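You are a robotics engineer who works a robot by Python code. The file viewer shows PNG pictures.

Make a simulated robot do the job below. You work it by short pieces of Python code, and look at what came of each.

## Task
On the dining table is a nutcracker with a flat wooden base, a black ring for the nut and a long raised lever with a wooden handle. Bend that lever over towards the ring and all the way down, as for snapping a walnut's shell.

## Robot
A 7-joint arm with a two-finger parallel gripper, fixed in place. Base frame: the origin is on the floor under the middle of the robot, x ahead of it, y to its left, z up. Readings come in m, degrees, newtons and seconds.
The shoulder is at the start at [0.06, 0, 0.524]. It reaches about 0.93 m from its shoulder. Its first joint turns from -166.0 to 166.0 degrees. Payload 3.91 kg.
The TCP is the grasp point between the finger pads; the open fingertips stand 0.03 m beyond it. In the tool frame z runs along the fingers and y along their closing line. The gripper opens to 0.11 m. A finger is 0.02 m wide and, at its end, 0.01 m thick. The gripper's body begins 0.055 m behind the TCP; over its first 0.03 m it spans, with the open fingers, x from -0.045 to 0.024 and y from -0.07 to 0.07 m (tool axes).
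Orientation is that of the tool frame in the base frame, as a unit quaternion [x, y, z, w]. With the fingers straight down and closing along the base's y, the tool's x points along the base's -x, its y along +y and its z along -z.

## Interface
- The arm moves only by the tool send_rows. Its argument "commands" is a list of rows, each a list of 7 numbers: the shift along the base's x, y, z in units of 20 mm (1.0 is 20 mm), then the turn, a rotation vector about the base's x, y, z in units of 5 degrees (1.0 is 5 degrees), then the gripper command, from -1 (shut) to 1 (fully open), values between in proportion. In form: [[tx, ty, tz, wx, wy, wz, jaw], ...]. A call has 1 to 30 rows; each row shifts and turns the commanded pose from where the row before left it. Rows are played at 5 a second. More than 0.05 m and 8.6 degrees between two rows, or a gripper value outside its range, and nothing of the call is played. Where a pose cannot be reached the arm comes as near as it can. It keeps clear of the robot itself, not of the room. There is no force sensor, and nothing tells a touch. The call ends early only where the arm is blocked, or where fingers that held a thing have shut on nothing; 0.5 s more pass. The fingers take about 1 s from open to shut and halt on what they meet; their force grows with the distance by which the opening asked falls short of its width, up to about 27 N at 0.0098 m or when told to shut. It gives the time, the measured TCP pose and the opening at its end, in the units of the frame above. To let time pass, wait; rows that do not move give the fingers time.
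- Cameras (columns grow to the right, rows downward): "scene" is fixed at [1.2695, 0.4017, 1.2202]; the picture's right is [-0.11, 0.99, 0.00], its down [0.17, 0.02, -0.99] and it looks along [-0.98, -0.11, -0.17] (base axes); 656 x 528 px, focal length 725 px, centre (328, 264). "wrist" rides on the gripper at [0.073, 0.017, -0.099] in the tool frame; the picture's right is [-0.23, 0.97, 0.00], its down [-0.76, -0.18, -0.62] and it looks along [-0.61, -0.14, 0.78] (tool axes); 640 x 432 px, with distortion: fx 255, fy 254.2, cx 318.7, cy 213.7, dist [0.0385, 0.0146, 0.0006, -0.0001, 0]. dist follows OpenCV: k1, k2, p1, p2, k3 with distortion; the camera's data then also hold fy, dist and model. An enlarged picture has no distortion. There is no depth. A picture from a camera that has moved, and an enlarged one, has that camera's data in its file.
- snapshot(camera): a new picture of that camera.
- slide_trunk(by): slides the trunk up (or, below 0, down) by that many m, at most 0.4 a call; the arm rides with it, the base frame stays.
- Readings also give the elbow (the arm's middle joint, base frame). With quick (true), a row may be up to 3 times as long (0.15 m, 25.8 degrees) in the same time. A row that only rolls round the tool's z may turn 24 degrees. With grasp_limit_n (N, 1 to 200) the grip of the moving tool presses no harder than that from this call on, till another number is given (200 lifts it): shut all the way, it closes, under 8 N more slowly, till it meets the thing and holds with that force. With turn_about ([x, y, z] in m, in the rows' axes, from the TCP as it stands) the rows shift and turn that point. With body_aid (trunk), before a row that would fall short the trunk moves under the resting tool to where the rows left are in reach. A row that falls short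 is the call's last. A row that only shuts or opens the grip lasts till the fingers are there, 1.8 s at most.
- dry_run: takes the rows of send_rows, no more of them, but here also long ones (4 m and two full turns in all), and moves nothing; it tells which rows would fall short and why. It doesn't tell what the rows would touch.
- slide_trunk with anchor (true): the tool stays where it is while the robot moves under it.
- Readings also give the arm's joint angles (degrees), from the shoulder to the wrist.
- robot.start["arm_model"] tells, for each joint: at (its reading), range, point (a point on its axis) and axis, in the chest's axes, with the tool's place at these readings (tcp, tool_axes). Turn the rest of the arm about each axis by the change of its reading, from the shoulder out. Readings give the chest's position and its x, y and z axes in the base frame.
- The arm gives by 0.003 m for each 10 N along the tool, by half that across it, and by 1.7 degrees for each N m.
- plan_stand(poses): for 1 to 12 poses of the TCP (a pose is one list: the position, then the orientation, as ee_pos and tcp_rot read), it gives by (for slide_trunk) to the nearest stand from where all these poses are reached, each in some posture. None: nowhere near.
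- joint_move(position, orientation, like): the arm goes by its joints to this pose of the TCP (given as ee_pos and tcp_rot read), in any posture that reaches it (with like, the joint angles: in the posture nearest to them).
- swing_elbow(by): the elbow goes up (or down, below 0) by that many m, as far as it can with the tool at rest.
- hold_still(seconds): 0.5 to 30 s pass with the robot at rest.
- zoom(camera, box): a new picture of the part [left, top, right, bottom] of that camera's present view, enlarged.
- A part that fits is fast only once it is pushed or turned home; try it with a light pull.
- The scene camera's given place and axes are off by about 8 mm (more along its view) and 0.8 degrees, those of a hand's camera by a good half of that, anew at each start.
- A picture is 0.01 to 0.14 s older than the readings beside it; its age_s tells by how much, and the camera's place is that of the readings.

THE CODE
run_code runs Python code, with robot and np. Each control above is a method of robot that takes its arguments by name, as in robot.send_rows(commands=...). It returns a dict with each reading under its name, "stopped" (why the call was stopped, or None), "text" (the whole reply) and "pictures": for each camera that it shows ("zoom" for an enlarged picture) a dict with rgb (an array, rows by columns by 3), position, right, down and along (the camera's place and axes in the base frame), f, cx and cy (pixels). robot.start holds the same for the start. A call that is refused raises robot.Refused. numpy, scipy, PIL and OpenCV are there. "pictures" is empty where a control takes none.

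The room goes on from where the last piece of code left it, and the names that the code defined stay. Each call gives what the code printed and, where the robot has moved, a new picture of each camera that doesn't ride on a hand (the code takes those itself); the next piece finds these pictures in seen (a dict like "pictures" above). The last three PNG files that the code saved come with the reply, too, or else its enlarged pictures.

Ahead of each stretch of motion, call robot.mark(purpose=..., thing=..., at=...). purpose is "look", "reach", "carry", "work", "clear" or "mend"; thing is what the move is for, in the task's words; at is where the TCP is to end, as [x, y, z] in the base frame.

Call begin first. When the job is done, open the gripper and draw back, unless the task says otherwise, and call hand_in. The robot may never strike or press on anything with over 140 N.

Request:
begin()

```text
The code runs in /workdir/runs/start0.
time_s: 0.0
ee_pos: [0.4451, 0.0646, 0.8306]
tcp_rot: [-0.001, 1.0, 0.0, -0.001]
width: 0.1099
joint angles: [1.4, 5.3, 12.3, 66.7, -1.2, 108.1, 10.5]
elbow: [0.1341, 0.008, 0.8909]
trunk travel left (down, up): [-0.079, 0.111]
chest position: [0.0008, 0.001, 0.524]
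chest axes: [[1.0, 0.0, -0.0014], [0.0, 1.0, -0.0014], [0.0014, 0.0014, 1.0]]
at 0 s; pictures: scene
```

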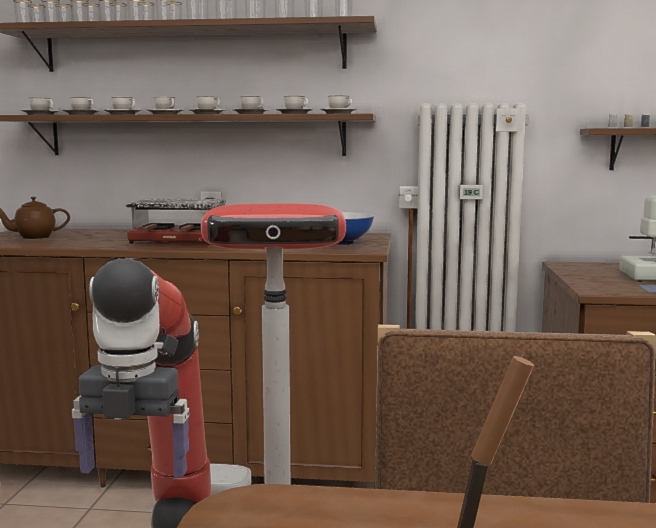

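```python
from PIL import Image
print(robot.start.keys())
print(robot.start['text'])
print(robot.start['arm_model'])
w=robot.snapshot(camera='wrist'); p=w['pictures']['wrist']
print({k:v for k,v in p.items() if k!='rgb'})
Image.fromarray(p['rgb']).resize((1280,864),Image.LANCZOS).save('w0.png')
s=robot.snapshot(camera='scene')['pictures']['scene']
print({k:v for k,v in s.items() if k!='rgb'})
z=robot.zoom(camera='scene',box=[400,330,620,528])['pictures']['zoom']
Image.fromarray(z['rgb']).save('z0.png')
print({k:v for k,v in z.items() if k!='rgb'})
W0,S0,Z0=p,s,z
```

```text
dict_keys(['stopped', 'text', 'time_s', 'ee_pos', 'tcp_rot', 'width', 'joint angles', 'elbow', 'trunk travel left (down, up)', 'chest position', 'chest axes', 'pictures', 'arm_model'])
time_s: 0.0
ee_pos: [0.4451, 0.0646, 0.8306]
tcp_rot: [-0.001, 1.0, 0.0, -0.001]
width: 0.1099
joint angles: [1.4, 5.3, 12.3, 66.7, -1.2, 108.1, 10.5]
elbow: [0.1341, 0.008, 0.8909]
trunk travel left (down, up): [-0.079, 0.111]
chest position: [0.0008, 0.001, 0.524]
chest axes: [[1.0, 0.0, -0.0014], [0.0, 1.0, -0.0014], [0.0014, 0.0014, 1.0]]
{'at': [1.41, 5.28, 12.28, 66.74, -1.16, 108.07, 10.48], 'range': [[-164.0, 164.0], [-84.0, 118.0], [-147.0, 147.0], [2.0, 147.0], [-164.0, 164.0], [-115.0, 115.0], [-172.0, 172.0]], 'point': [[0.0595, -0.0005, -0.1672], [0.0593, -0.0007, 0.0003], [0.0695, -0.0011, 0.1122], [0.1304, 0.0051, 0.3698], [0.2222, 0.0212, 0.4404], [0.4418, 0.0616, 0.5138], [0.4419, 0.0618, 0.4438]], 'axis': [[0.0014, 0.0014, -1.0], [0.0245, 0.9997, 0.0014], [0.0906, -0.0036, 0.9959], [-0.1878, 0.982, 0.0207], [0.9343, 0.1721, 0.3122], [-0.1817, 0.9834, 0.0015], [0.0018, 0.0019, -1.0]], 'slides': [False, False, False, False, False, False, False], 'tcp': [0.4421, 0.062, 0.3088], 'tool_axes': [[-1.0, 0.0002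, -0.0018], [0.0002, 1.0, 0.0019], [0.0018, 0.0019, -1.0]]}
{'position': array([0.3709, 0.0804, 0.9284]), 'right': array([ 0.2278,  0.9737, -0.0014]), 'down': array([ 0.762 , -0.1773,  0.6228]), 'along': array([ 0.6061, -0.143 , -0.7824]), 'f': 255.0, 'cx': 318.7, 'cy': 213.7, 'fy': 254.2, 'dist': array([ 0.0385,  0.0146,  0.0006, -0.0001,  0.    ]), 'model': 'radial', 'age_s': 0.026}
{'position': array([1.2695, 0.4017, 1.2202]), 'right': array([-0.1121,  0.9937,  0.    ]), 'down': array([ 0.1689,  0.019 , -0.9855]), 'along': array([-0.9792, -0.1105, -0.1699]), 'f': 725.3, 'cx': 328.0, 'cy': 264.0, 'age_s': 0.034}
{'position': array([1.2695, 0.4017, 1.2202]), 'right': array([-0.1121,  0.9937,  0.    ]), 'down': array([ 0.1689,  0.019 , -0.9855]), 'along': array([-0.9792, -0.1105, -0.1699]), 'f': 1934.2, 'cx': -157.3, 'cy': -176.0, 'age_s': 0.034}
at 0 s; pictures: w0.png, z0.png
```

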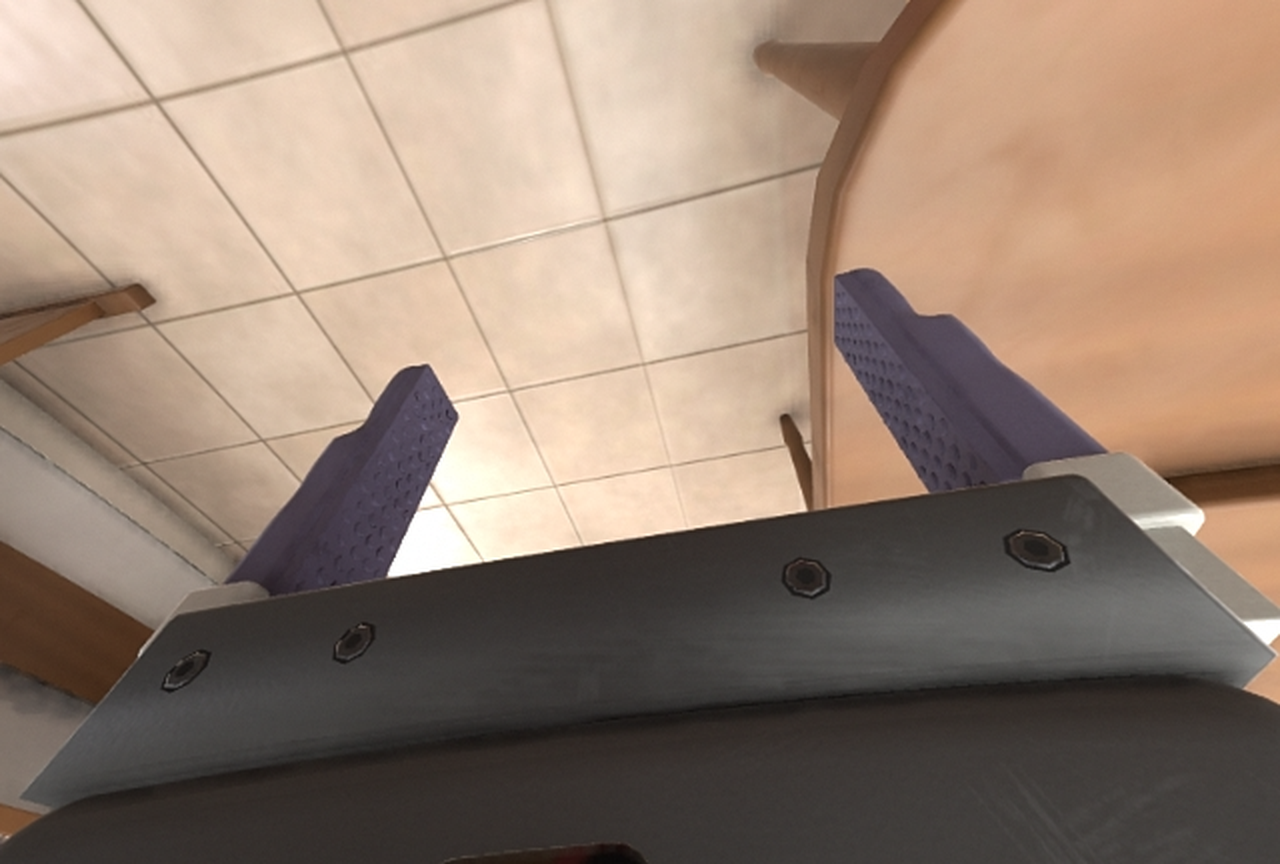

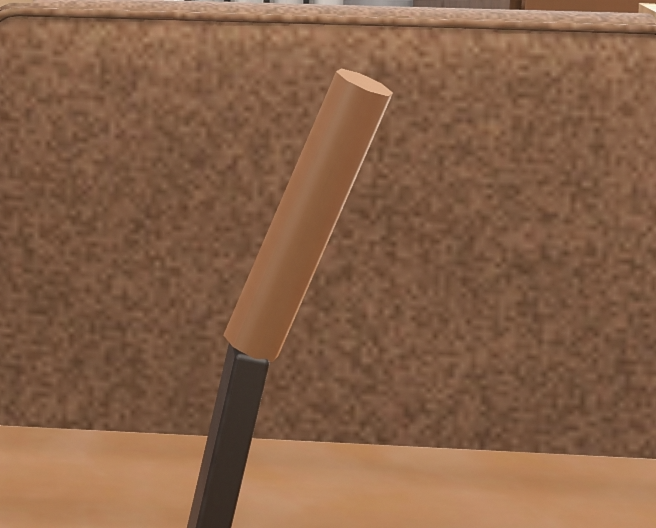

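```python
z=robot.zoom(camera='scene',box=[470,345,580,433])['pictures']['zoom'];Z1=z
Image.fromarray(z['rgb']).save('z1.png')
z=robot.zoom(camera='scene',box=[425,440,535,528])['pictures']['zoom'];Z2=z
Image.fromarray(z['rgb']).save('z2.png')
z=robot.zoom(camera='scene',box=[328,264,656,528])['pictures']['zoom'];Z3=z
Image.fromarray(z['rgb']).save('z3.png')
for z in (Z1,Z2,Z3): print(z['f'],z['cx'],z['cy'])
```

```text
4325.6 -846.8 -481.5
4325.6 -578.5 -1046.4
1450.7 0.0 0.0
at 0 s; pictures: z1.png, z2.png, z3.png
```

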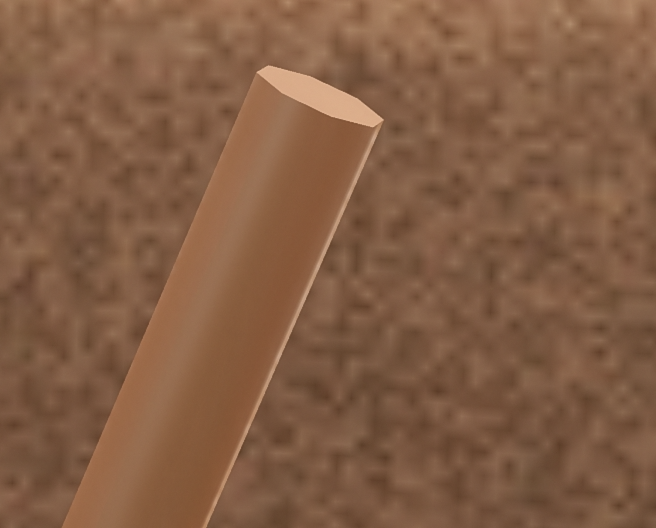

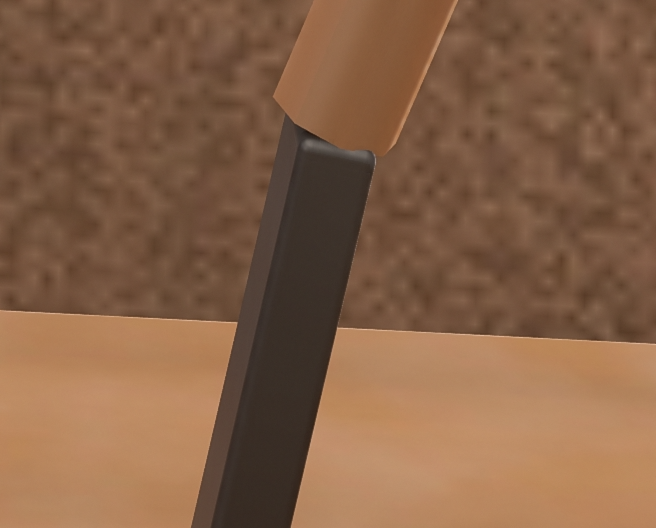

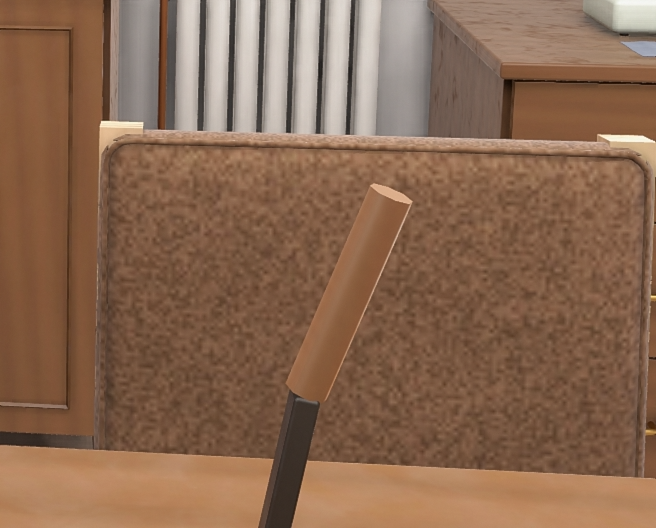

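```python
import cv2
from scipy.spatial.transform import Rotation as Rot, Slerp
np.set_printoptions(precision=4,suppress=True)
def ray(p,u,v):
    if p.get('dist') is not None:
        K=np.array([[p['f'],0,p['cx']],[0,p['fy'],p['cy']],[0,0,1.]])
        x,y=cv2.undistortPoints(np.array([[[u,v]]],float),K,np.array(p['dist']))[0,0]
    else:
        x,y=(u-p['cx'])/p['f'],(v-p['cy'])/p.get('fy',p['f'])
    d=np.array(p['along'])+x*np.array(p['right'])+y*np.array(p['down'])
    return d/np.linalg.norm(d)
def onz(p,u,v,z):
    d=ray(p,u,v);o=np.array(p['position']);return o+d*(z-o[2])/d[2]
def proj(p,X):
    X=np.atleast_2d(X)-p['position'];c=np.c_[X@p['right'],X@p['down'],X@p['along']]
    K=np.array([[p['f'],0,p['cx']],[0,p.get('fy',p['f']),p['cy']],[0,0,1.]])
    D=np.array(p['dist']) if p.get('dist') is not None else np.zeros(5)
    return cv2.projectPoints(c,np.zeros(3),np.zeros(3),K,D)[0][:,0]
def tri(obs):
    A=np.zeros((3,3));b=np.zeros(3)
    for p,u,v in obs:
        d=ray(p,u,v);M=np.eye(3)-np.outer(d,d);A+=M;b+=M@p['position']
    X=np.linalg.solve(A,b)
    return X,[round(float(np.linalg.norm(np.cross(X-p['position'],ray(p,u,v)))),4) for p,u,v in obs]
rt=ray(Z1,320,96); rb=ray(Z2,335,122); rl=ray(Z2,241,527)
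e=rt-rb; e-=rt*(e@rt); e/=np.linalg.norm(e)
a=np.cos(np.radians(15.7))*e-np.sin(np.radians(15.7))*rt
print('axis',a, rt,rb,rl)
for D in (0.018,0.02,0.022,0.025):
    t=D/(137/4325.6)*1.06
    print(D,S0['position']+t*rt)
for z in (0.70,0.74,0.78):
    print(z)
    print(np.array([onz(S0,u,v,z)[:2] for u,v in [(180,527),(195,503),(220,491),(255,485),(330,487),(480,495),(650,503)]]).T)
    print(np.array([onz(W0,u/2,v/2,z)[:2] for u,v in [(910,0),(850,100),(820,170),(807,270),(812,500)]]).T)
for z in (0.85,0.9,0.95): print(z,onz(S0,378,326,z),onz(S0,655,333,z))
```

```text
axis [0.0495 0.321  0.9458] [-0.9451  0.1533 -0.2887] [-0.9056  0.0988 -0.4125] [-0.8688  0.0783 -0.4889]
0.018 [0.7002 0.494  1.0463]
0.02 [0.6369 0.5043 1.027 ]
0.022 [0.5736 0.5146 1.0076]
0.025 [0.4788 0.53   0.9786]
0.7
[[0.3864 0.3199 0.2802 0.2556 0.2491 0.2491 0.2459]
 [0.0994 0.1004 0.1271 0.1752 0.2896 0.5133 0.756 ]]
[[0.3904 0.4137 0.4349 0.4757 0.6313]
 [0.1689 0.1513 0.1407 0.135  0.1341]]
0.74
[[0.4543 0.3929 0.3563 0.3335 0.3276 0.3276 0.3246]
 [0.1227 0.1236 0.1482 0.1926 0.2982 0.5047 0.7288]]
[[0.387  0.4062 0.4237 0.4574 0.5857]
 [0.1534 0.1389 0.1301 0.1254 0.1247]]
0.78
[[0.5222 0.4659 0.4324 0.4115 0.4061 0.4061 0.4033]
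 [0.1459 0.1468 0.1693 0.21   0.3068 0.4962 0.7015]]
[[0.3836 0.3987 0.4125 0.439  0.5401]
 [0.1379 0.1264 0.1196 0.1159 0.1153]]
0.85 [-0.1471  0.3429  0.85  ] [-0.1538  0.8781  0.85  ]
0.9 [0.0442 0.3508 0.9   ] [0.0384 0.8138 0.9   ]
0.95 [0.2356 0.3588 0.95  ] [0.2307 0.7494 0.95  ]
at 0 s; pictures: none, as the robot has not moved
```

```python
def Rtool(yaw,down,roll=0):
    R0=Rot.from_quat([0,1,0,0])
    return Rot.from_euler('z',yaw,degrees=True)*Rot.from_euler('y',-(90-down),degrees=True)*R0*Rot.from_euler('z',roll,degrees=True)
def pose(p,R): return [float(x) for x in list(p)+list(R.as_quat())]
for P,R in [((0.6,0.49,0.97),Rtool(0,0,-19)),((0.6,0.49,0.97),Rtool(25,0,-19)),((0.66,0.49,1.0),Rtool(25,0,-19)),((0.6,0.2,0.8),Rtool(0,30,80))]:
    print(robot.plan_stand(poses=[pose(P,R)])['text'])
def rows_from(path,jaws):
    rows=[]
    for (p0,R0),(p1,R1),j in zip(path[:-1],path[1:],jaws):
        rows.append([float(x) for x in list((np.array(p1)-p0)/0.02)+list(np.degrees((R1*R0.inv()).as_rotvec())/5)+[j]])
    return rows
def line(p0,R0,p1,R1,n):
    s=np.linspace(0,1,n+1); s=0.5*s+0.5*(3*s**2-2*s**3)
    sl=Slerp([0,1],Rot.concatenate([R0,R1]))
    return [(np.array(p0)*(1-t)+np.array(p1)*t,sl(min(t,1))) for t in s]
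p0=np.array(robot.start['ee_pos']);R0=Rot.from_quat(robot.start['tcp_rot'])
rows=rows_from(line(p0,R0,(0.49,0.23,0.87),Rtool(42,48),12),[1]*12)
print(robot.dry_run(commands=rows)['text'])
def wcam(p,R):
    M=R.as_matrix();Ms=Rot.from_quat(robot.start['tcp_rot']).as_matrix()
    c={k:W0[k] for k in('f','fy','cx','cy','dist')}
    c['position']=np.array(p)+M@Ms.T@(W0['position']-np.array(robot.start['ee_pos']))
    for k in('right','down','along'): c[k]=M@Ms.T@W0[k]
    return c
print(proj(wcam((0.49,0.23,0.97),Rtool(42,48)),np.array([[0.6,0.45,0.76],[0.6,0.25,0.74],[0.6,0.65,0.74],[0.6,0.48,0.92],[0.6,0.51,1.02]])))
```

```text
by: 0.1
by: 0.1
by: None
by: 0.0
every row is in reach
[[385.8392  82.8541]
 [244.8769  15.2681]
 [459.4057  98.3801]
 [423.0625 189.7763]
 [453.2074 258.8541]]
at 0 s; pictures: scene
```

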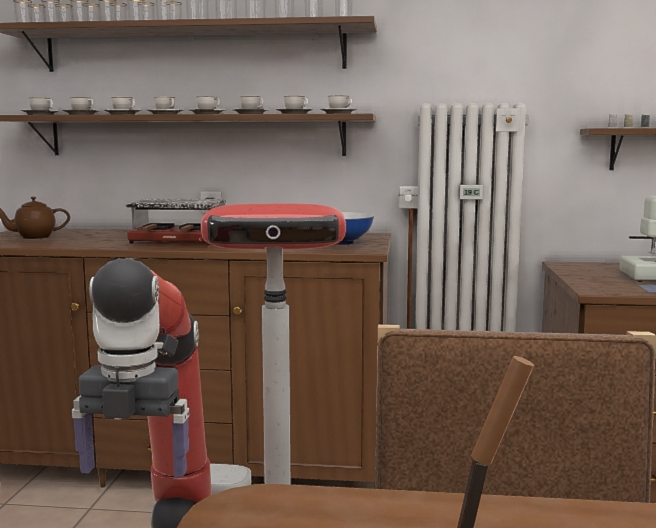

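```python
tgt=[0.48,0.27,0.96]
robot.mark(purpose='reach',thing='nutcracker lever handle',at=tgt)
r=robot.slide_trunk(by=0.1);print(r['text'])
p0=np.array(r['ee_pos']);R0=Rot.from_quat(r['tcp_rot'])
rows=rows_from(line(p0,R0,tgt,Rtool(48,45),12),[1]*12)
d=robot.dry_run(commands=rows);print(d['text'])
if 'every row is in reach' in d['text']:
    r=robot.send_rows(commands=rows);print(r['text'])
    W1=robot.snapshot(camera='wrist')['pictures']['wrist']
    Image.fromarray(W1['rgb']).resize((1280,864),Image.LANCZOS).save('w1.png')
```

```text
time_s: 1.8
ee_pos: [0.4447, 0.0637, 0.9295]
tcp_rot: [-0.001, 1.0, -0.001, -0.001]
width: 0.1099
joint angles: [1.7, 5.3, 12.6, 66.8, -1.2, 108.1, 10.5]
elbow: [0.1335, 0.0082, 0.9947]
trunk travel left (down, up): [-0.179, 0.011]
chest position: [0.0008, -0.0002, 0.6222]
chest axes: [[1.0, 0.0, -0.0014], [0.0, 1.0, -0.0014], [0.0014, 0.0014, 1.0]]
every row is in reach
time_s: 5.3
ee_pos: [0.4787, 0.2689, 0.962]
tcp_rot: [-0.374, 0.844, 0.156, 0.351]
width: 0.1099
joint angles: [-6.3, -1.7, 19.4, 79.6, 18.6, 60.2, -25.0]
elbow: [0.0841, 0.0147, 1.0015]
joints allow a turn about the tool's z of: [190.0, -140.0]
trunk travel left (down, up): [-0.179, 0.011]
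chest position: [0.0005, -0.0, 0.6222]
chest axes: [[1.0, 0.0, -0.0009], [0.0, 1.0, -0.0018], [0.0009, 0.0018, 1.0]]
at 5 s; pictures: scene, w1.png
```

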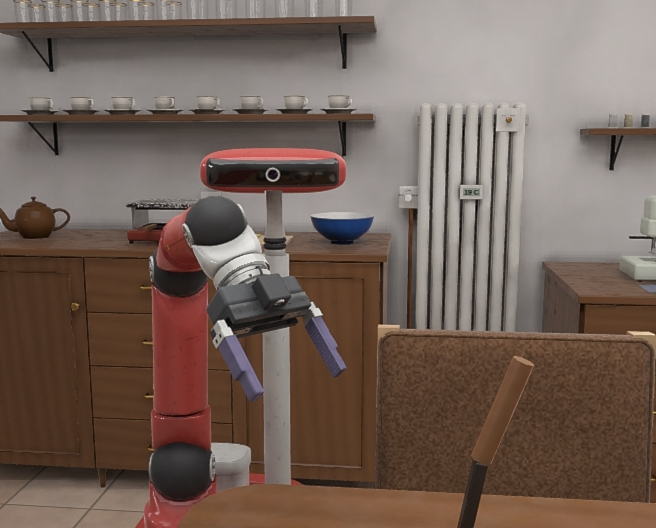

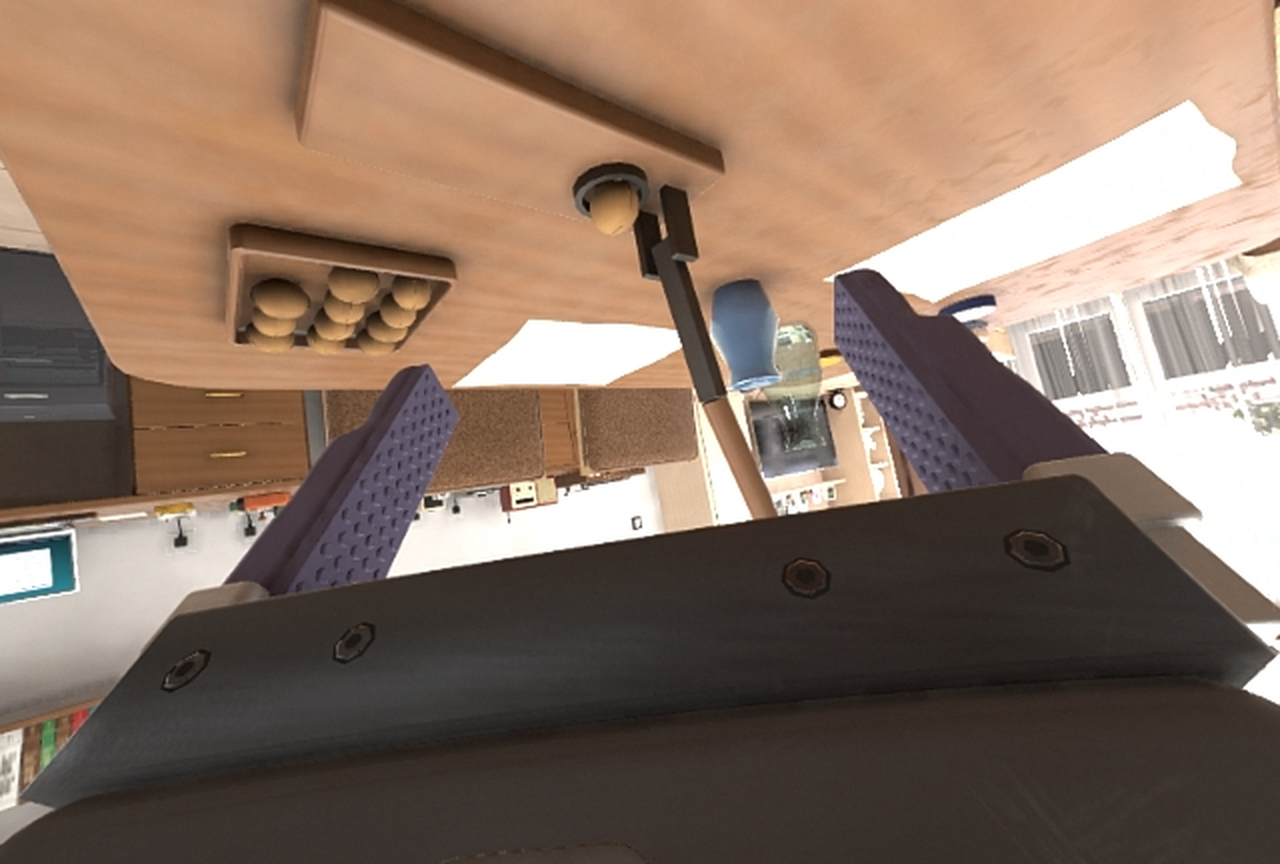

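```python
def zoom(cam,box,name):
    z=robot.zoom(camera=cam,box=box)['pictures']['zoom']
    im=Image.fromarray(z['rgb']);im.resize((im.width*2,im.height*2),Image.LANCZOS).save(name)
    print(name,z['rgb'].shape,{k:v for k,v in z.items() if k!='rgb'})
    return z
A1=zoom('wrist',[270,70,380,144],'a1.png')
A2=zoom('wrist',[290,170,430,264],'a2.png')
A3=zoom('wrist',[140,0,380,162],'a3.png')
```

```text
a1.png (435, 640, 3) {'position': array([0.3848, 0.1909, 0.9794]), 'right': array([-0.6141,  0.7719,  0.1643]), 'down': array([ 0.1972, -0.0515,  0.9791]), 'along': array([ 0.7642,  0.6336, -0.1205]), 'f': 1490.5, 'cx': 283.2, 'cy': 836.9, 'age_s': 0.032}
a2.png (435, 640, 3) {'position': array([0.3848, 0.1909, 0.9794]), 'right': array([-0.6141,  0.7719,  0.1643]), 'down': array([ 0.1972, -0.0515,  0.9791]), 'along': array([ 0.7642,  0.6336, -0.1205]), 'f': 1173.2, 'cx': 131.8, 'cy': 202.3, 'age_s': 0.032}
a3.png (435, 640, 3) {'position': array([0.3848, 0.1909, 0.9794]), 'right': array([-0.6141,  0.7719,  0.1643]), 'down': array([ 0.1972, -0.0515,  0.9791]), 'along': array([ 0.7642,  0.6336, -0.1205]), 'f': 692.3, 'cx': 474.0, 'cy': 568.0, 'age_s': 0.032}
at 5 s; pictures: a1.png, a2.png, a3.png
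```

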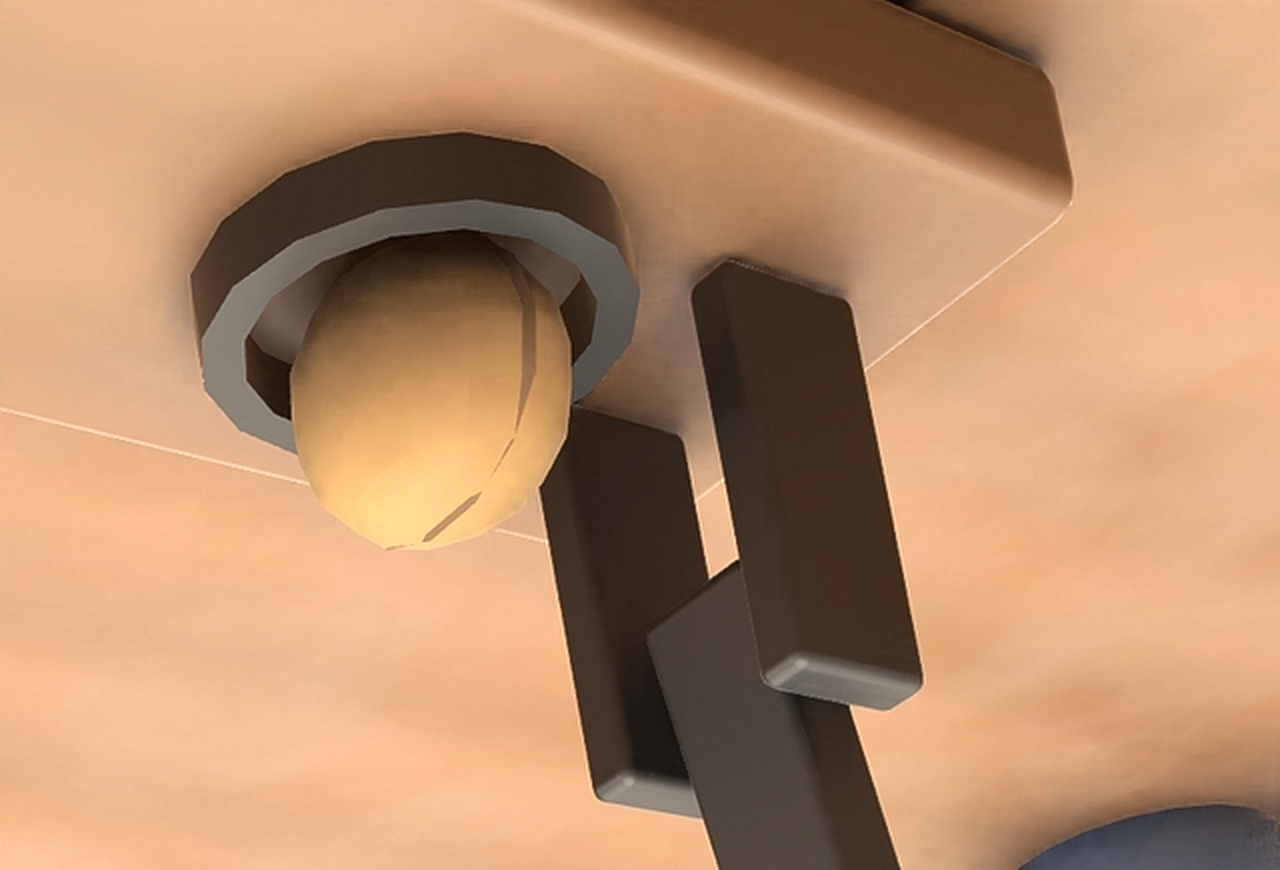

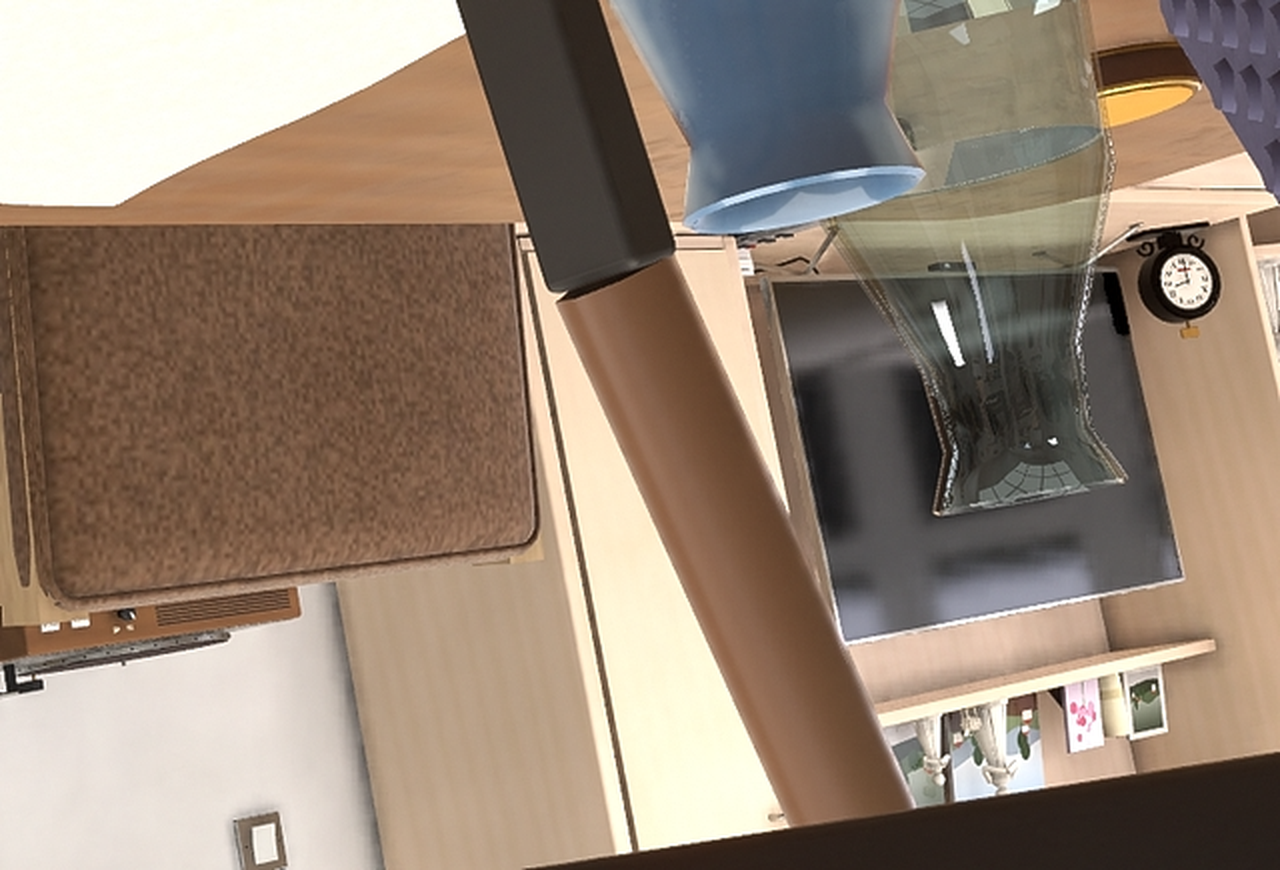

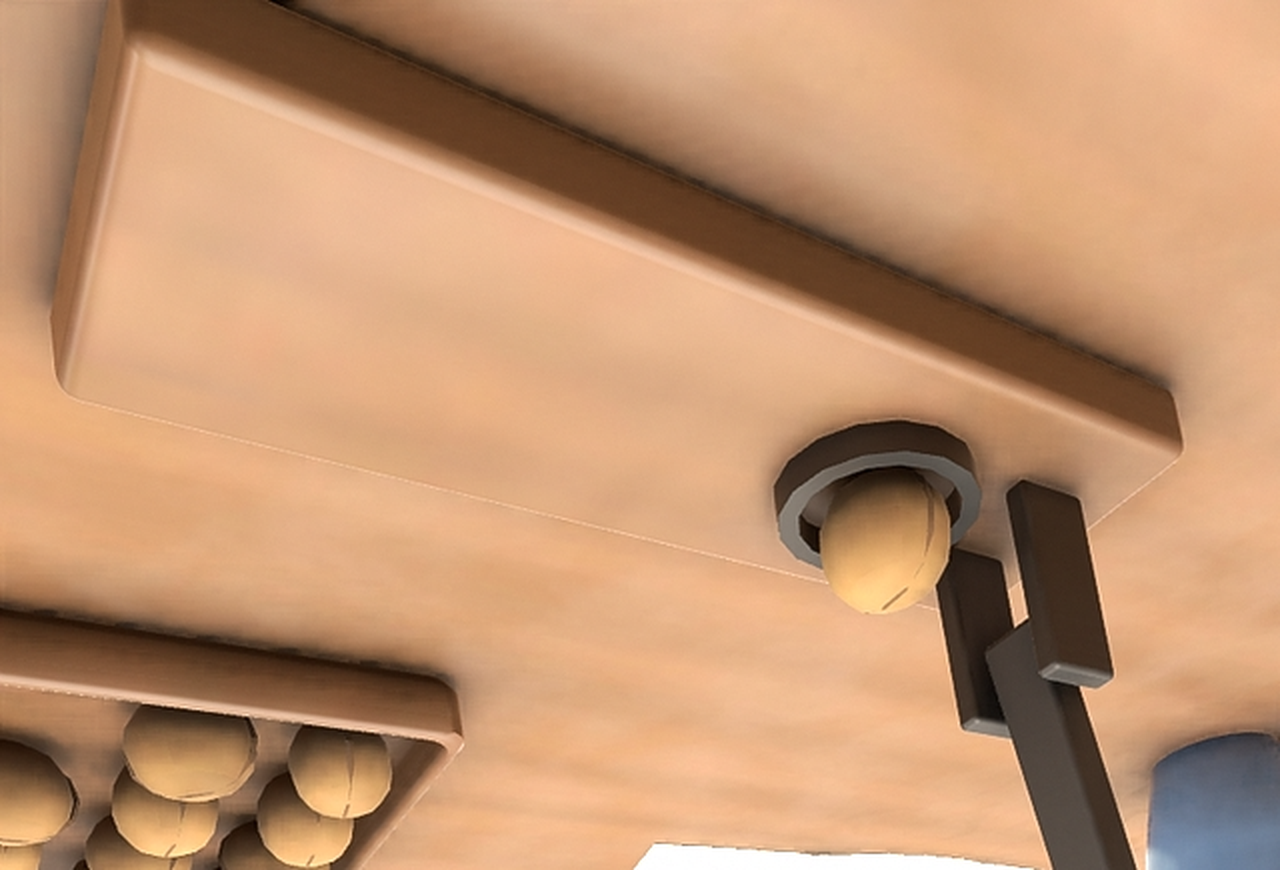

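```python
J,res=tri([(Z2,335,122),(A2,617/2,277/2)]);print('junction',J,res)
for z in (0.75,0.76,0.77):
    C=np.array([onz(A3,u/2,v/2,z) for u,v in [(135,42),(62,398),(1186,452),(820,578),(1012,585)]])
    print(z,C[:,:2].tolist())
    d=C[2]-C[0];d2=C[3]-C[1];d3=C[1]-C[0]
    print(' len',np.linalg.norm(d),'w',np.linalg.norm(d3),'az',np.degrees(np.arctan2(d[1],d[0])),np.degrees(np.arctan2(d2[1],d2[0])),np.degrees(np.arctan2(d3[1],d3[0])))
    n=np.array([d[1],-d[0],0]);n/=np.linalg.norm(n)
    print(' J off centre',(J-(C[0]+C[1])/2)@n)
def plane(p,a,b):
    n=np.cross(ray(p,*a),ray(p,*b));return n/np.linalg.norm(n)
nh1=np.cross(rt,rb);nh2=plane(A2,(617/2,277/2),(852/2,816/2));h=np.cross(nh1,nh2);h/=np.linalg.norm(h)*np.sign(h[2]);print('handle dir',h)
nb1=plane(Z2,(326,160),(241,527));nb2=plane(A2,(528/2,0),(612/2,268/2));b=np.cross(nb1,nb2);b/=np.linalg.norm(b)*np.sign(b[2]);print('bar dir',b)
# check of the scene camera on the finger tips
P=np.array(r['ee_pos']);M=Rot.from_quat(r['tcp_rot']).as_matrix()
tips=np.array([P+M@[sx*0.01,sy*0.055,0.03] for sy in(-1,1) for sx in(-1,1)])
z=robot.zoom(camera='scene',box=[200,280,360,409])['pictures']['zoom']
im=cv2.resize(z['rgb'],None,fx=2,fy=2)
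for u,v in proj(z,tips): cv2.circle(im,(int(u*2),int(v*2)),4,(0,255,0),-1)
Image.fromarray(im).save('t.png')
```

```text
junction [0.6288 0.4707 0.9261] [0.0023, 0.0023]
0.75 [[0.609196091494942, 0.2420916516428499], [0.7076632196391481, 0.24218551022961674], [0.6083388724066716, 0.5062483283981987], [0.705579137494935, 0.4431095891639002], [0.6848644491481335, 0.5057703062891017]]
 len 0.2641580676394252 w 0.09846717287706507 az 90.18593080467923 90.59427834425952 0.0546141576936006
 J off centre -0.0288397968645864
0.76 [[0.599414221769792, 0.2398601062355766], [0.6935889729242768, 0.23994987334079299], [0.598594370558081, 0.4925016706650601], [0.6915957400452866, 0.43211527403033867], [0.6717840459594615, 0.49204448648574073]]
 len 0.2526428946821703 w 0.09417479393734991 az 90.18593080467922 90.5942783442595 0.05461415769358756
 J off centre -0.016904553225488624
0.77 [[0.5896323520446419, 0.23762856082830328], [0.6795147262094055, 0.23771423645196924], [0.5888498687094902, 0.47875501293192146], [0.6776123425956382, 0.4211209588967772], [0.6587036427707896, 0.47831866668237966]]
 len 0.24112772172491548 w 0.08988241499763477 az 90.18593080467922 90.59427834425946 0.05461415769359097
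 J off centre -0.004969309586390747
handle dir [0.0003 0.3332 0.9429]
bar dir [-0.0019  0.1744  0.9847]
at 5 s; pictures: t.png
```

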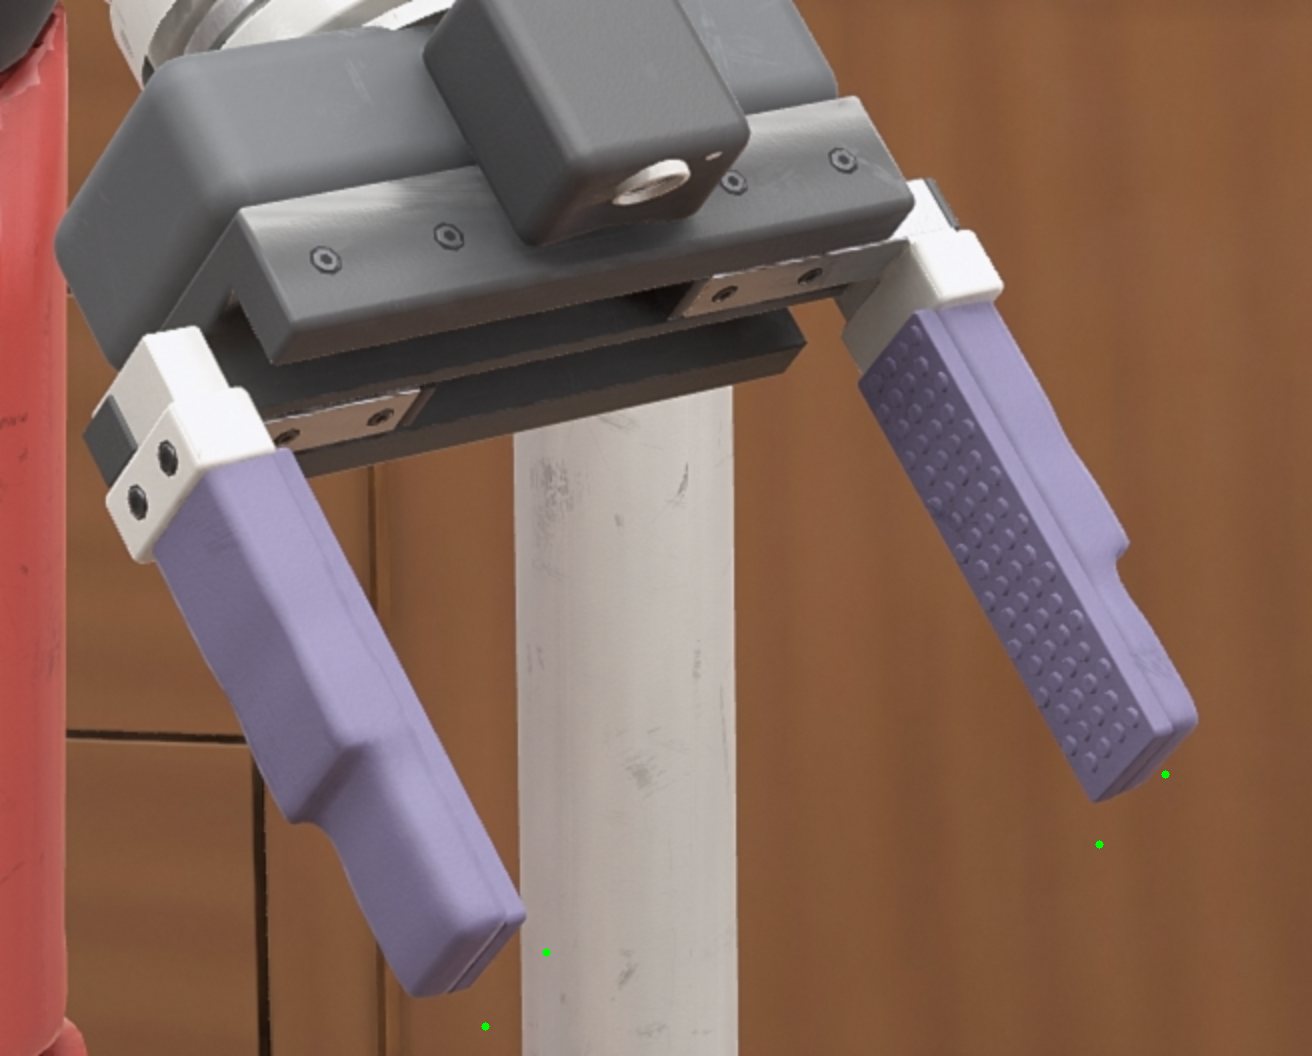

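```python
ZT=z
B1=zoom('wrist',[180,165,290,239],'b1.png')
B2=zoom('wrist',[380,120,490,194],'b2.png')
print(proj(B1,tips)*2,proj(B2,tips)*2,proj(W1,tips)*2,proj(ZT,tips)*2)
```

```text
b1.png (435, 640, 3) {'position': array([0.3848, 0.1909, 0.9794]), 'right': array([-0.6141,  0.7719,  0.1643]), 'down': array([ 0.1972, -0.0515,  0.9791]), 'along': array([ 0.7642,  0.6336, -0.1205]), 'f': 1496.7, 'cx': 806.1, 'cy': 286.2, 'age_s': 0.032}
b2.png (435, 640, 3) {'position': array([0.3848, 0.1909, 0.9794]), 'right': array([-0.6141,  0.7719,  0.1643]), 'down': array([ 0.1972, -0.0515,  0.9791]), 'along': array([ 0.7642,  0.6336, -0.1205]), 'f': 1503.0, 'cx': -354.7, 'cy': 549.9, 'age_s': 0.032}
[[ 649.5425  502.8696]
 [ 478.5851  190.1717]
 [2756.5278   86.9654]
 [2758.1568 -300.2039]] [[-1676.1096  1029.9769]
 [-1847.7866   715.9628]
 [  439.7446   612.3221]
 [  441.3805   223.5231]] [[472.6938 415.5731]
 [443.0078 362.1126]
 [833.682  344.4454]
 [834.4404 277.8934]] [[ 546.7998  952.3795]
 [ 485.0898 1026.2078]
 [1165.5588  774.1476]
 [1099.7646  844.4994]]
at 5 s; pictures: b1.png, b2.png
```

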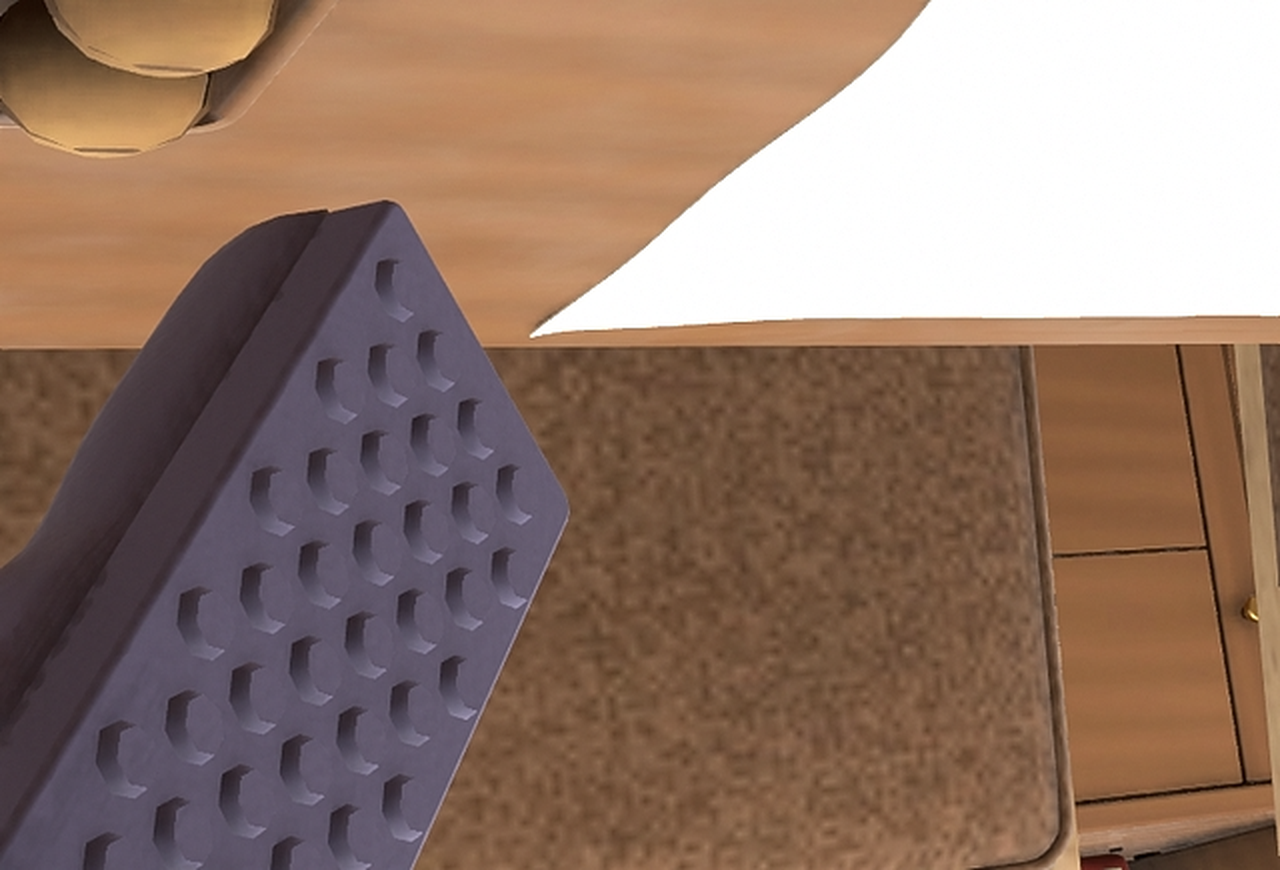

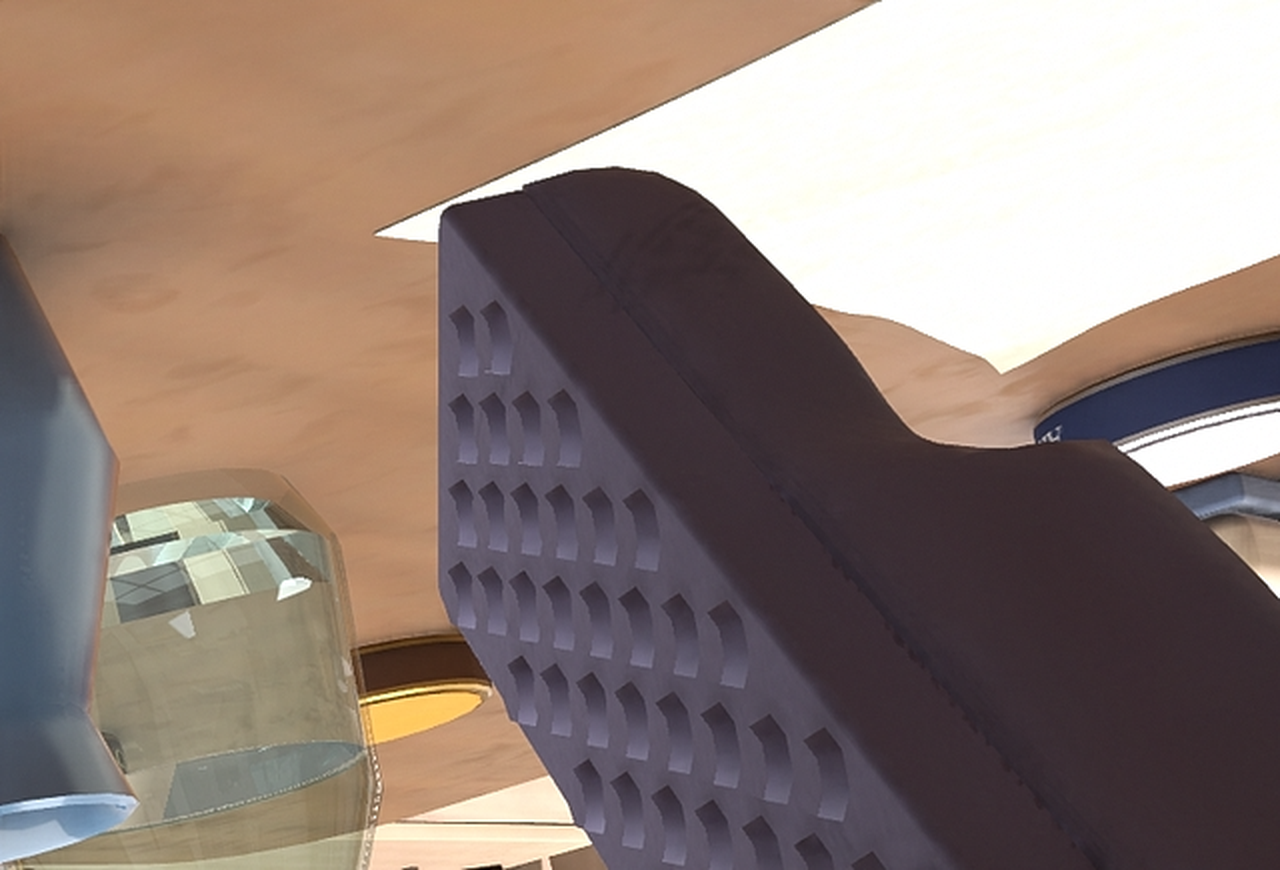

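```python
from scipy.optimize import least_squares
def corr(p,x):
    q=dict(p);A=np.c_[p['right'],p['down'],p['along']]
    q['position']=np.array(p['position'])+A@x[:3]
    B=A@Rot.from_rotvec(x[3:6]).as_matrix()
    q['right'],q['down'],q['along']=B.T
    return q
P1,M1=P.copy(),M.copy()
def f(x):
    w,s=x[:6],x[6:12];tz,hw=x[12:14];Jx=x[14:17]
    T=np.array([P1+M1@[sx*0.01,sy*hw,tz] for sy in(-1,1) for sx in(-1,1)])
    e=[]
    e+=list((proj(corr(B1,w),T[:2])*2-[[572,511],[397,196]]).ravel()/6)
    e+=list((proj(corr(B2,w),T[2:])*2-[[439,597],[440,207]]).ravel()/6)
    e+=list((proj(corr(ZT,s),T)*2-[[528,918],[466,992],[1163,731],[1097,803]]).ravel()/6)
    e+=list((proj(corr(Z2,s),Jx)-[335,122]).ravel()/4)
    e+=list((proj(corr(A2,w),Jx)*2-[617,277]).ravel()/4)
    e+=list(w[:3]/0.003)+list(w[3:]/0.005)+list(s[:3]/[0.005,0.005,0.008])+list(s[3:]/0.009)+[(tz-0.03)/0.003,(hw-0.055)/0.0015]
    return np.array(e)
sol=least_squares(f,np.r_[np.zeros(12),0.03,0.055,J],x_scale=0.001);x=sol.x
print(x,sol.fun)
CW,CS=x[:6],x[6:12];J=x[14:17]
a1,a3=corr(A1,CW),corr(A3,CW)
def onx(p,u,v,xx):
    d=ray(p,u,v);o=np.array(p['position']);return o+d*(xx-o[0])/d[0]
for z in (0.765,0.77,0.775):
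    C=np.array([onz(a3,u/2,v/2,z) for u,v in [(135,42),(62,398),(1186,452),(820,578),(1012,585)]]);print(z,C[:,:2].round(4).tolist(),(C[0]+C[1])/2)
print('J',J,'top',onx(corr(Z1,CS),320,96,J[0]))
print('nut',onx(a1,431/2,385/2,J[0]),onx(a1,420/2,549/2,J[0]))
for zb in (0.77,):
    for bot,top in [((728,258),(800,655)),((850,298),(924,680)),((690,288),(762,684)),((683,434),(745,800)),((575,402),(628,772))]:
        q=onz(a1,bot[0]/2,bot[1]/2,zb);print(q,onx(a1,top[0]/2,top[1]/2,q[0]))
print('bar end',onx(a1,646/2,636/2,J[0]+0.009))
```

```text
[ 0.0021  0.0004  0.0009  0.0009  0.0003  0.0016  0.0004  0.0001 -0.0001
 -0.0056  0.0011  0.001   0.0295  0.0566  0.6299  0.473   0.9244] [ 0.3899 -0.1417 -0.2421 -0.0616 -0.0031  0.5016 -0.0022 -0.2343 -0.1321
 -0.1804 -0.0254 -0.2069  0.0156  0.4372  0.0801  0.1512  0.0665 -0.1174
 -0.0963 -0.1     0.6876  0.144   0.3032  0.172   0.0609  0.3223  0.0868
  0.0154 -0.0186 -0.6257  0.1209  0.1099 -0.1805  1.0462]
0.765 [[0.594, 0.2412], [0.686, 0.2413], [0.5933, 0.4887], [0.6842, 0.4294], [0.6649, 0.4881]] [0.64   0.2412 0.765 ]
0.77 [[0.5891, 0.2401], [0.6789, 0.2401], [0.5885, 0.4818], [0.6772, 0.4239], [0.6583, 0.4813]] [0.634  0.2401 0.77  ]
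0.775 [[0.5842, 0.2389], [0.6719, 0.239], [0.5836, 0.475], [0.6702, 0.4184], [0.6518, 0.4744]] [0.6281 0.239  0.775 ]
J [0.6299 0.473  0.9244] top [0.6299 0.5069 1.0207]
nut [0.6299 0.4093 0.788 ] [0.6299 0.4034 0.8097]
[0.6158 0.448  0.77  ] [0.6158 0.4476 0.8218]
[0.6156 0.4688 0.77  ] [0.6156 0.4689 0.8215]
[0.6226 0.4476 0.77  ] [0.6226 0.4474 0.8223]
[0.6488 0.4691 0.77  ] [0.6488 0.4681 0.8225]
[0.6485 0.4499 0.77  ] [0.6485 0.4476 0.8218]
bar end [0.6389 0.4456 0.8083]
at 5 s; pictures: none, as the robot has not moved
```

```python
a2=corr(A2,CW)
d=ray(a2,530/2,560/2);print('far chair top',[ (a2['position']+d*t).round(3) for t in (1.3,1.6)])
H=np.array([0.63,0.4537,0.8145]);LB=0.1116;BEND=9.4;X=np.array([1.,0,0])
def u(a): a=np.radians(a);return np.array([0,-np.cos(a),np.sin(a)])
def hp(th,s): return H+LB*u(th)+s*u(th+BEND)
def Rlev(th,beta,lam):
    h=u(th+BEND);n=u(th+BEND+90);b,l=np.radians([beta,lam])
    z=np.cos(l)*(np.cos(b)*X+np.sin(b)*n)-np.sin(l)*h;y=-np.sin(b)*X+np.cos(b)*n
    return Rot.from_matrix(np.c_[np.cross(y,z),y,z])
SG=0.068
def cage(th):
    t=(100-th)/100
    R=Rlev(th,32-80*t,-3+33*np.sin(t*np.pi/2))
    return hp(th,SG)-0.010*R.as_matrix()[:,2],R
for th in range(100,-1,-10):
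    p,R=cage(th);Mx=R.as_matrix();wr=p-0.205*Mx[:,2]
    print(th,p,Mx[:,2],'reach',round(np.linalg.norm(wr-[0.06,0,0.622]),3),'cam',p+Mx@[0.073,0.017,-0.099])
def jaw(w): return w/0.055-1
pc,Rc=np.array(r['ee_pos']),Rot.from_quat(r['tcp_rot'])
pg,Rg=cage(100);zg=Rg.as_matrix()[:,2]
n=14;s=np.linspace(0,1,n+1);s=0.5*s+0.5*(3*s**2-2*s**3);sl=Slerp([0,1],Rot.concatenate([Rc,Rg]))
ctrl=pg-0.11*zg
appr=[((1-t)**2*pc+2*t*(1-t)*ctrl+t*t*pg,sl(min(1,t/0.85))) for t in s]
jaws=[jaw(0.11-0.05*t) for t in s[1:]]
rowsA=rows_from(appr,jaws)
print(robot.dry_run(commands=rowsA+rows_from([cage(t) for t in np.linspace(100,0,16)],[-0.5]*15))['text'])
```

```text
far chair top [array([1.296, 1.119, 0.932]), array([1.506, 1.332, 0.92 ])]
100 [0.6215 0.4905 0.9898] [ 0.8469  0.5165 -0.1264] reach 0.673 cam [0.5319 0.4307 0.9281]
90 [0.6209 0.4609 0.9942] [ 0.9129  0.3948 -0.1036] reach 0.662 cam [0.5211 0.4241 0.9302]
80 [0.6205 0.4309 0.9936] [ 0.9537  0.2748 -0.1224] reach 0.656 cam [0.5126 0.4182 0.9335]
70 [0.6203 0.4013 0.988 ] [ 0.9687  0.172  -0.179 ] reach 0.653 cam [0.507  0.4119 0.9382]
60 [0.6204 0.373  0.9774] [ 0.9593  0.0993 -0.2642] reach 0.651 cam [0.5048 0.4037 0.944 ]
50 [0.6207 0.3467 0.9622] [ 0.9286  0.0646 -0.3655] reach 0.649 cam [0.506  0.3927 0.9498]
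40 [0.6212 0.3233 0.9426] [ 0.8802  0.0699 -0.4694] reach 0.644 cam [0.5105 0.3784 0.9542]
30 [0.6218 0.3034 0.9191] [ 0.8183  0.1124 -0.5638] reach 0.636 cam [0.5181 0.361  0.9556]
20 [0.6225 0.2877 0.8924] [ 0.7461  0.1853 -0.6395] reach 0.626 cam [0.5283 0.3414 0.9528]
10 [0.6233 0.2769 0.8634] [ 0.6661  0.2802 -0.6912] reach 0.614 cam [0.5407 0.321  0.9449]
0 [0.6242 0.2711 0.8328] [ 0.5795  0.3882 -0.7166] reach 0.603 cam [0.555  0.3014 0.9314]
every row is in reach
at 5 s; pictures: scene
```

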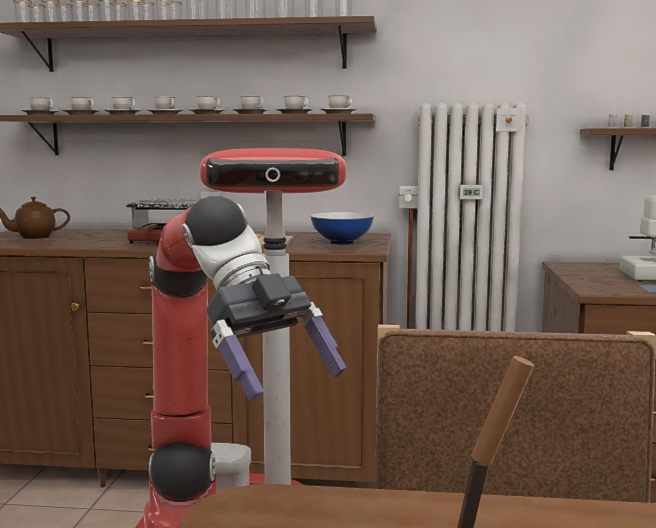

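```python
ok=True
for (p,R),j in zip(appr[1:],jaws):
    q=R.inv().apply(hp(100,SG)-p);gap=(j+1)*0.055/2-abs(q[1])-0.01
    if q[2]<0.06:
        print(q,round(gap,4)); ok&=gap>0.010
if ok:
    robot.mark(purpose='reach',thing='nutcracker lever handle',at=[float(v) for v in pg])
    r=robot.send_rows(commands=rowsA);print(r['text'])
    W2=robot.snapshot(camera='wrist')['pictures']['wrist']
    def overlay(pic,c,pts,name):
        im=cv2.resize(pic['rgb'],None,fx=2,fy=2,interpolation=cv2.INTER_CUBIC)
        for uu,vv in proj(corr(pic,c),np.array(pts)): cv2.circle(im,(int(uu*2),int(vv*2)),4,(0,255,0),-1)
        Image.fromarray(im).save(name)
    def lev(th): return [H,H+0.05*u(th),hp(th,0),hp(th,0.034),hp(th,SG),hp(th,0.102)]
    overlay(W2,CW,lev(100),'w2.png')
    S2=robot.zoom(camera='scene',box=[400,300,620,477])['pictures']['zoom']
    overlay(S2,CS,lev(100),'s2.png')
```

```text
[-0.003   0.0023  0.0469] 0.0219
[-0.0009  0.0009  0.0319] 0.0216
[-0.0002  0.0002  0.0195] 0.0209
[ 0.   -0.    0.01] 0.02
time_s: 8.4
ee_pos: [0.6234, 0.493, 0.9901]
tcp_rot: [-0.309, 0.685, 0.087, 0.654]
width: 0.0596
joint angles: [-40.3, 27.6, 7.9, 55.4, -50.3, 20.8, 30.0]
elbow: [0.2129, 0.1376, 0.9364]
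joints allow a turn about the tool's z of: [210.0, -210.0]
trunk travel left (down, up): [-0.179, 0.011]
chest position: [0.0022, 0.0025, 0.6231]
chest axes: [[1.0, 0.0, -0.0021], [0.0, 1.0, -0.0034], [0.0021, 0.0034, 1.0]]
at 8 s; pictures: scene, w2.png, s2.png
```

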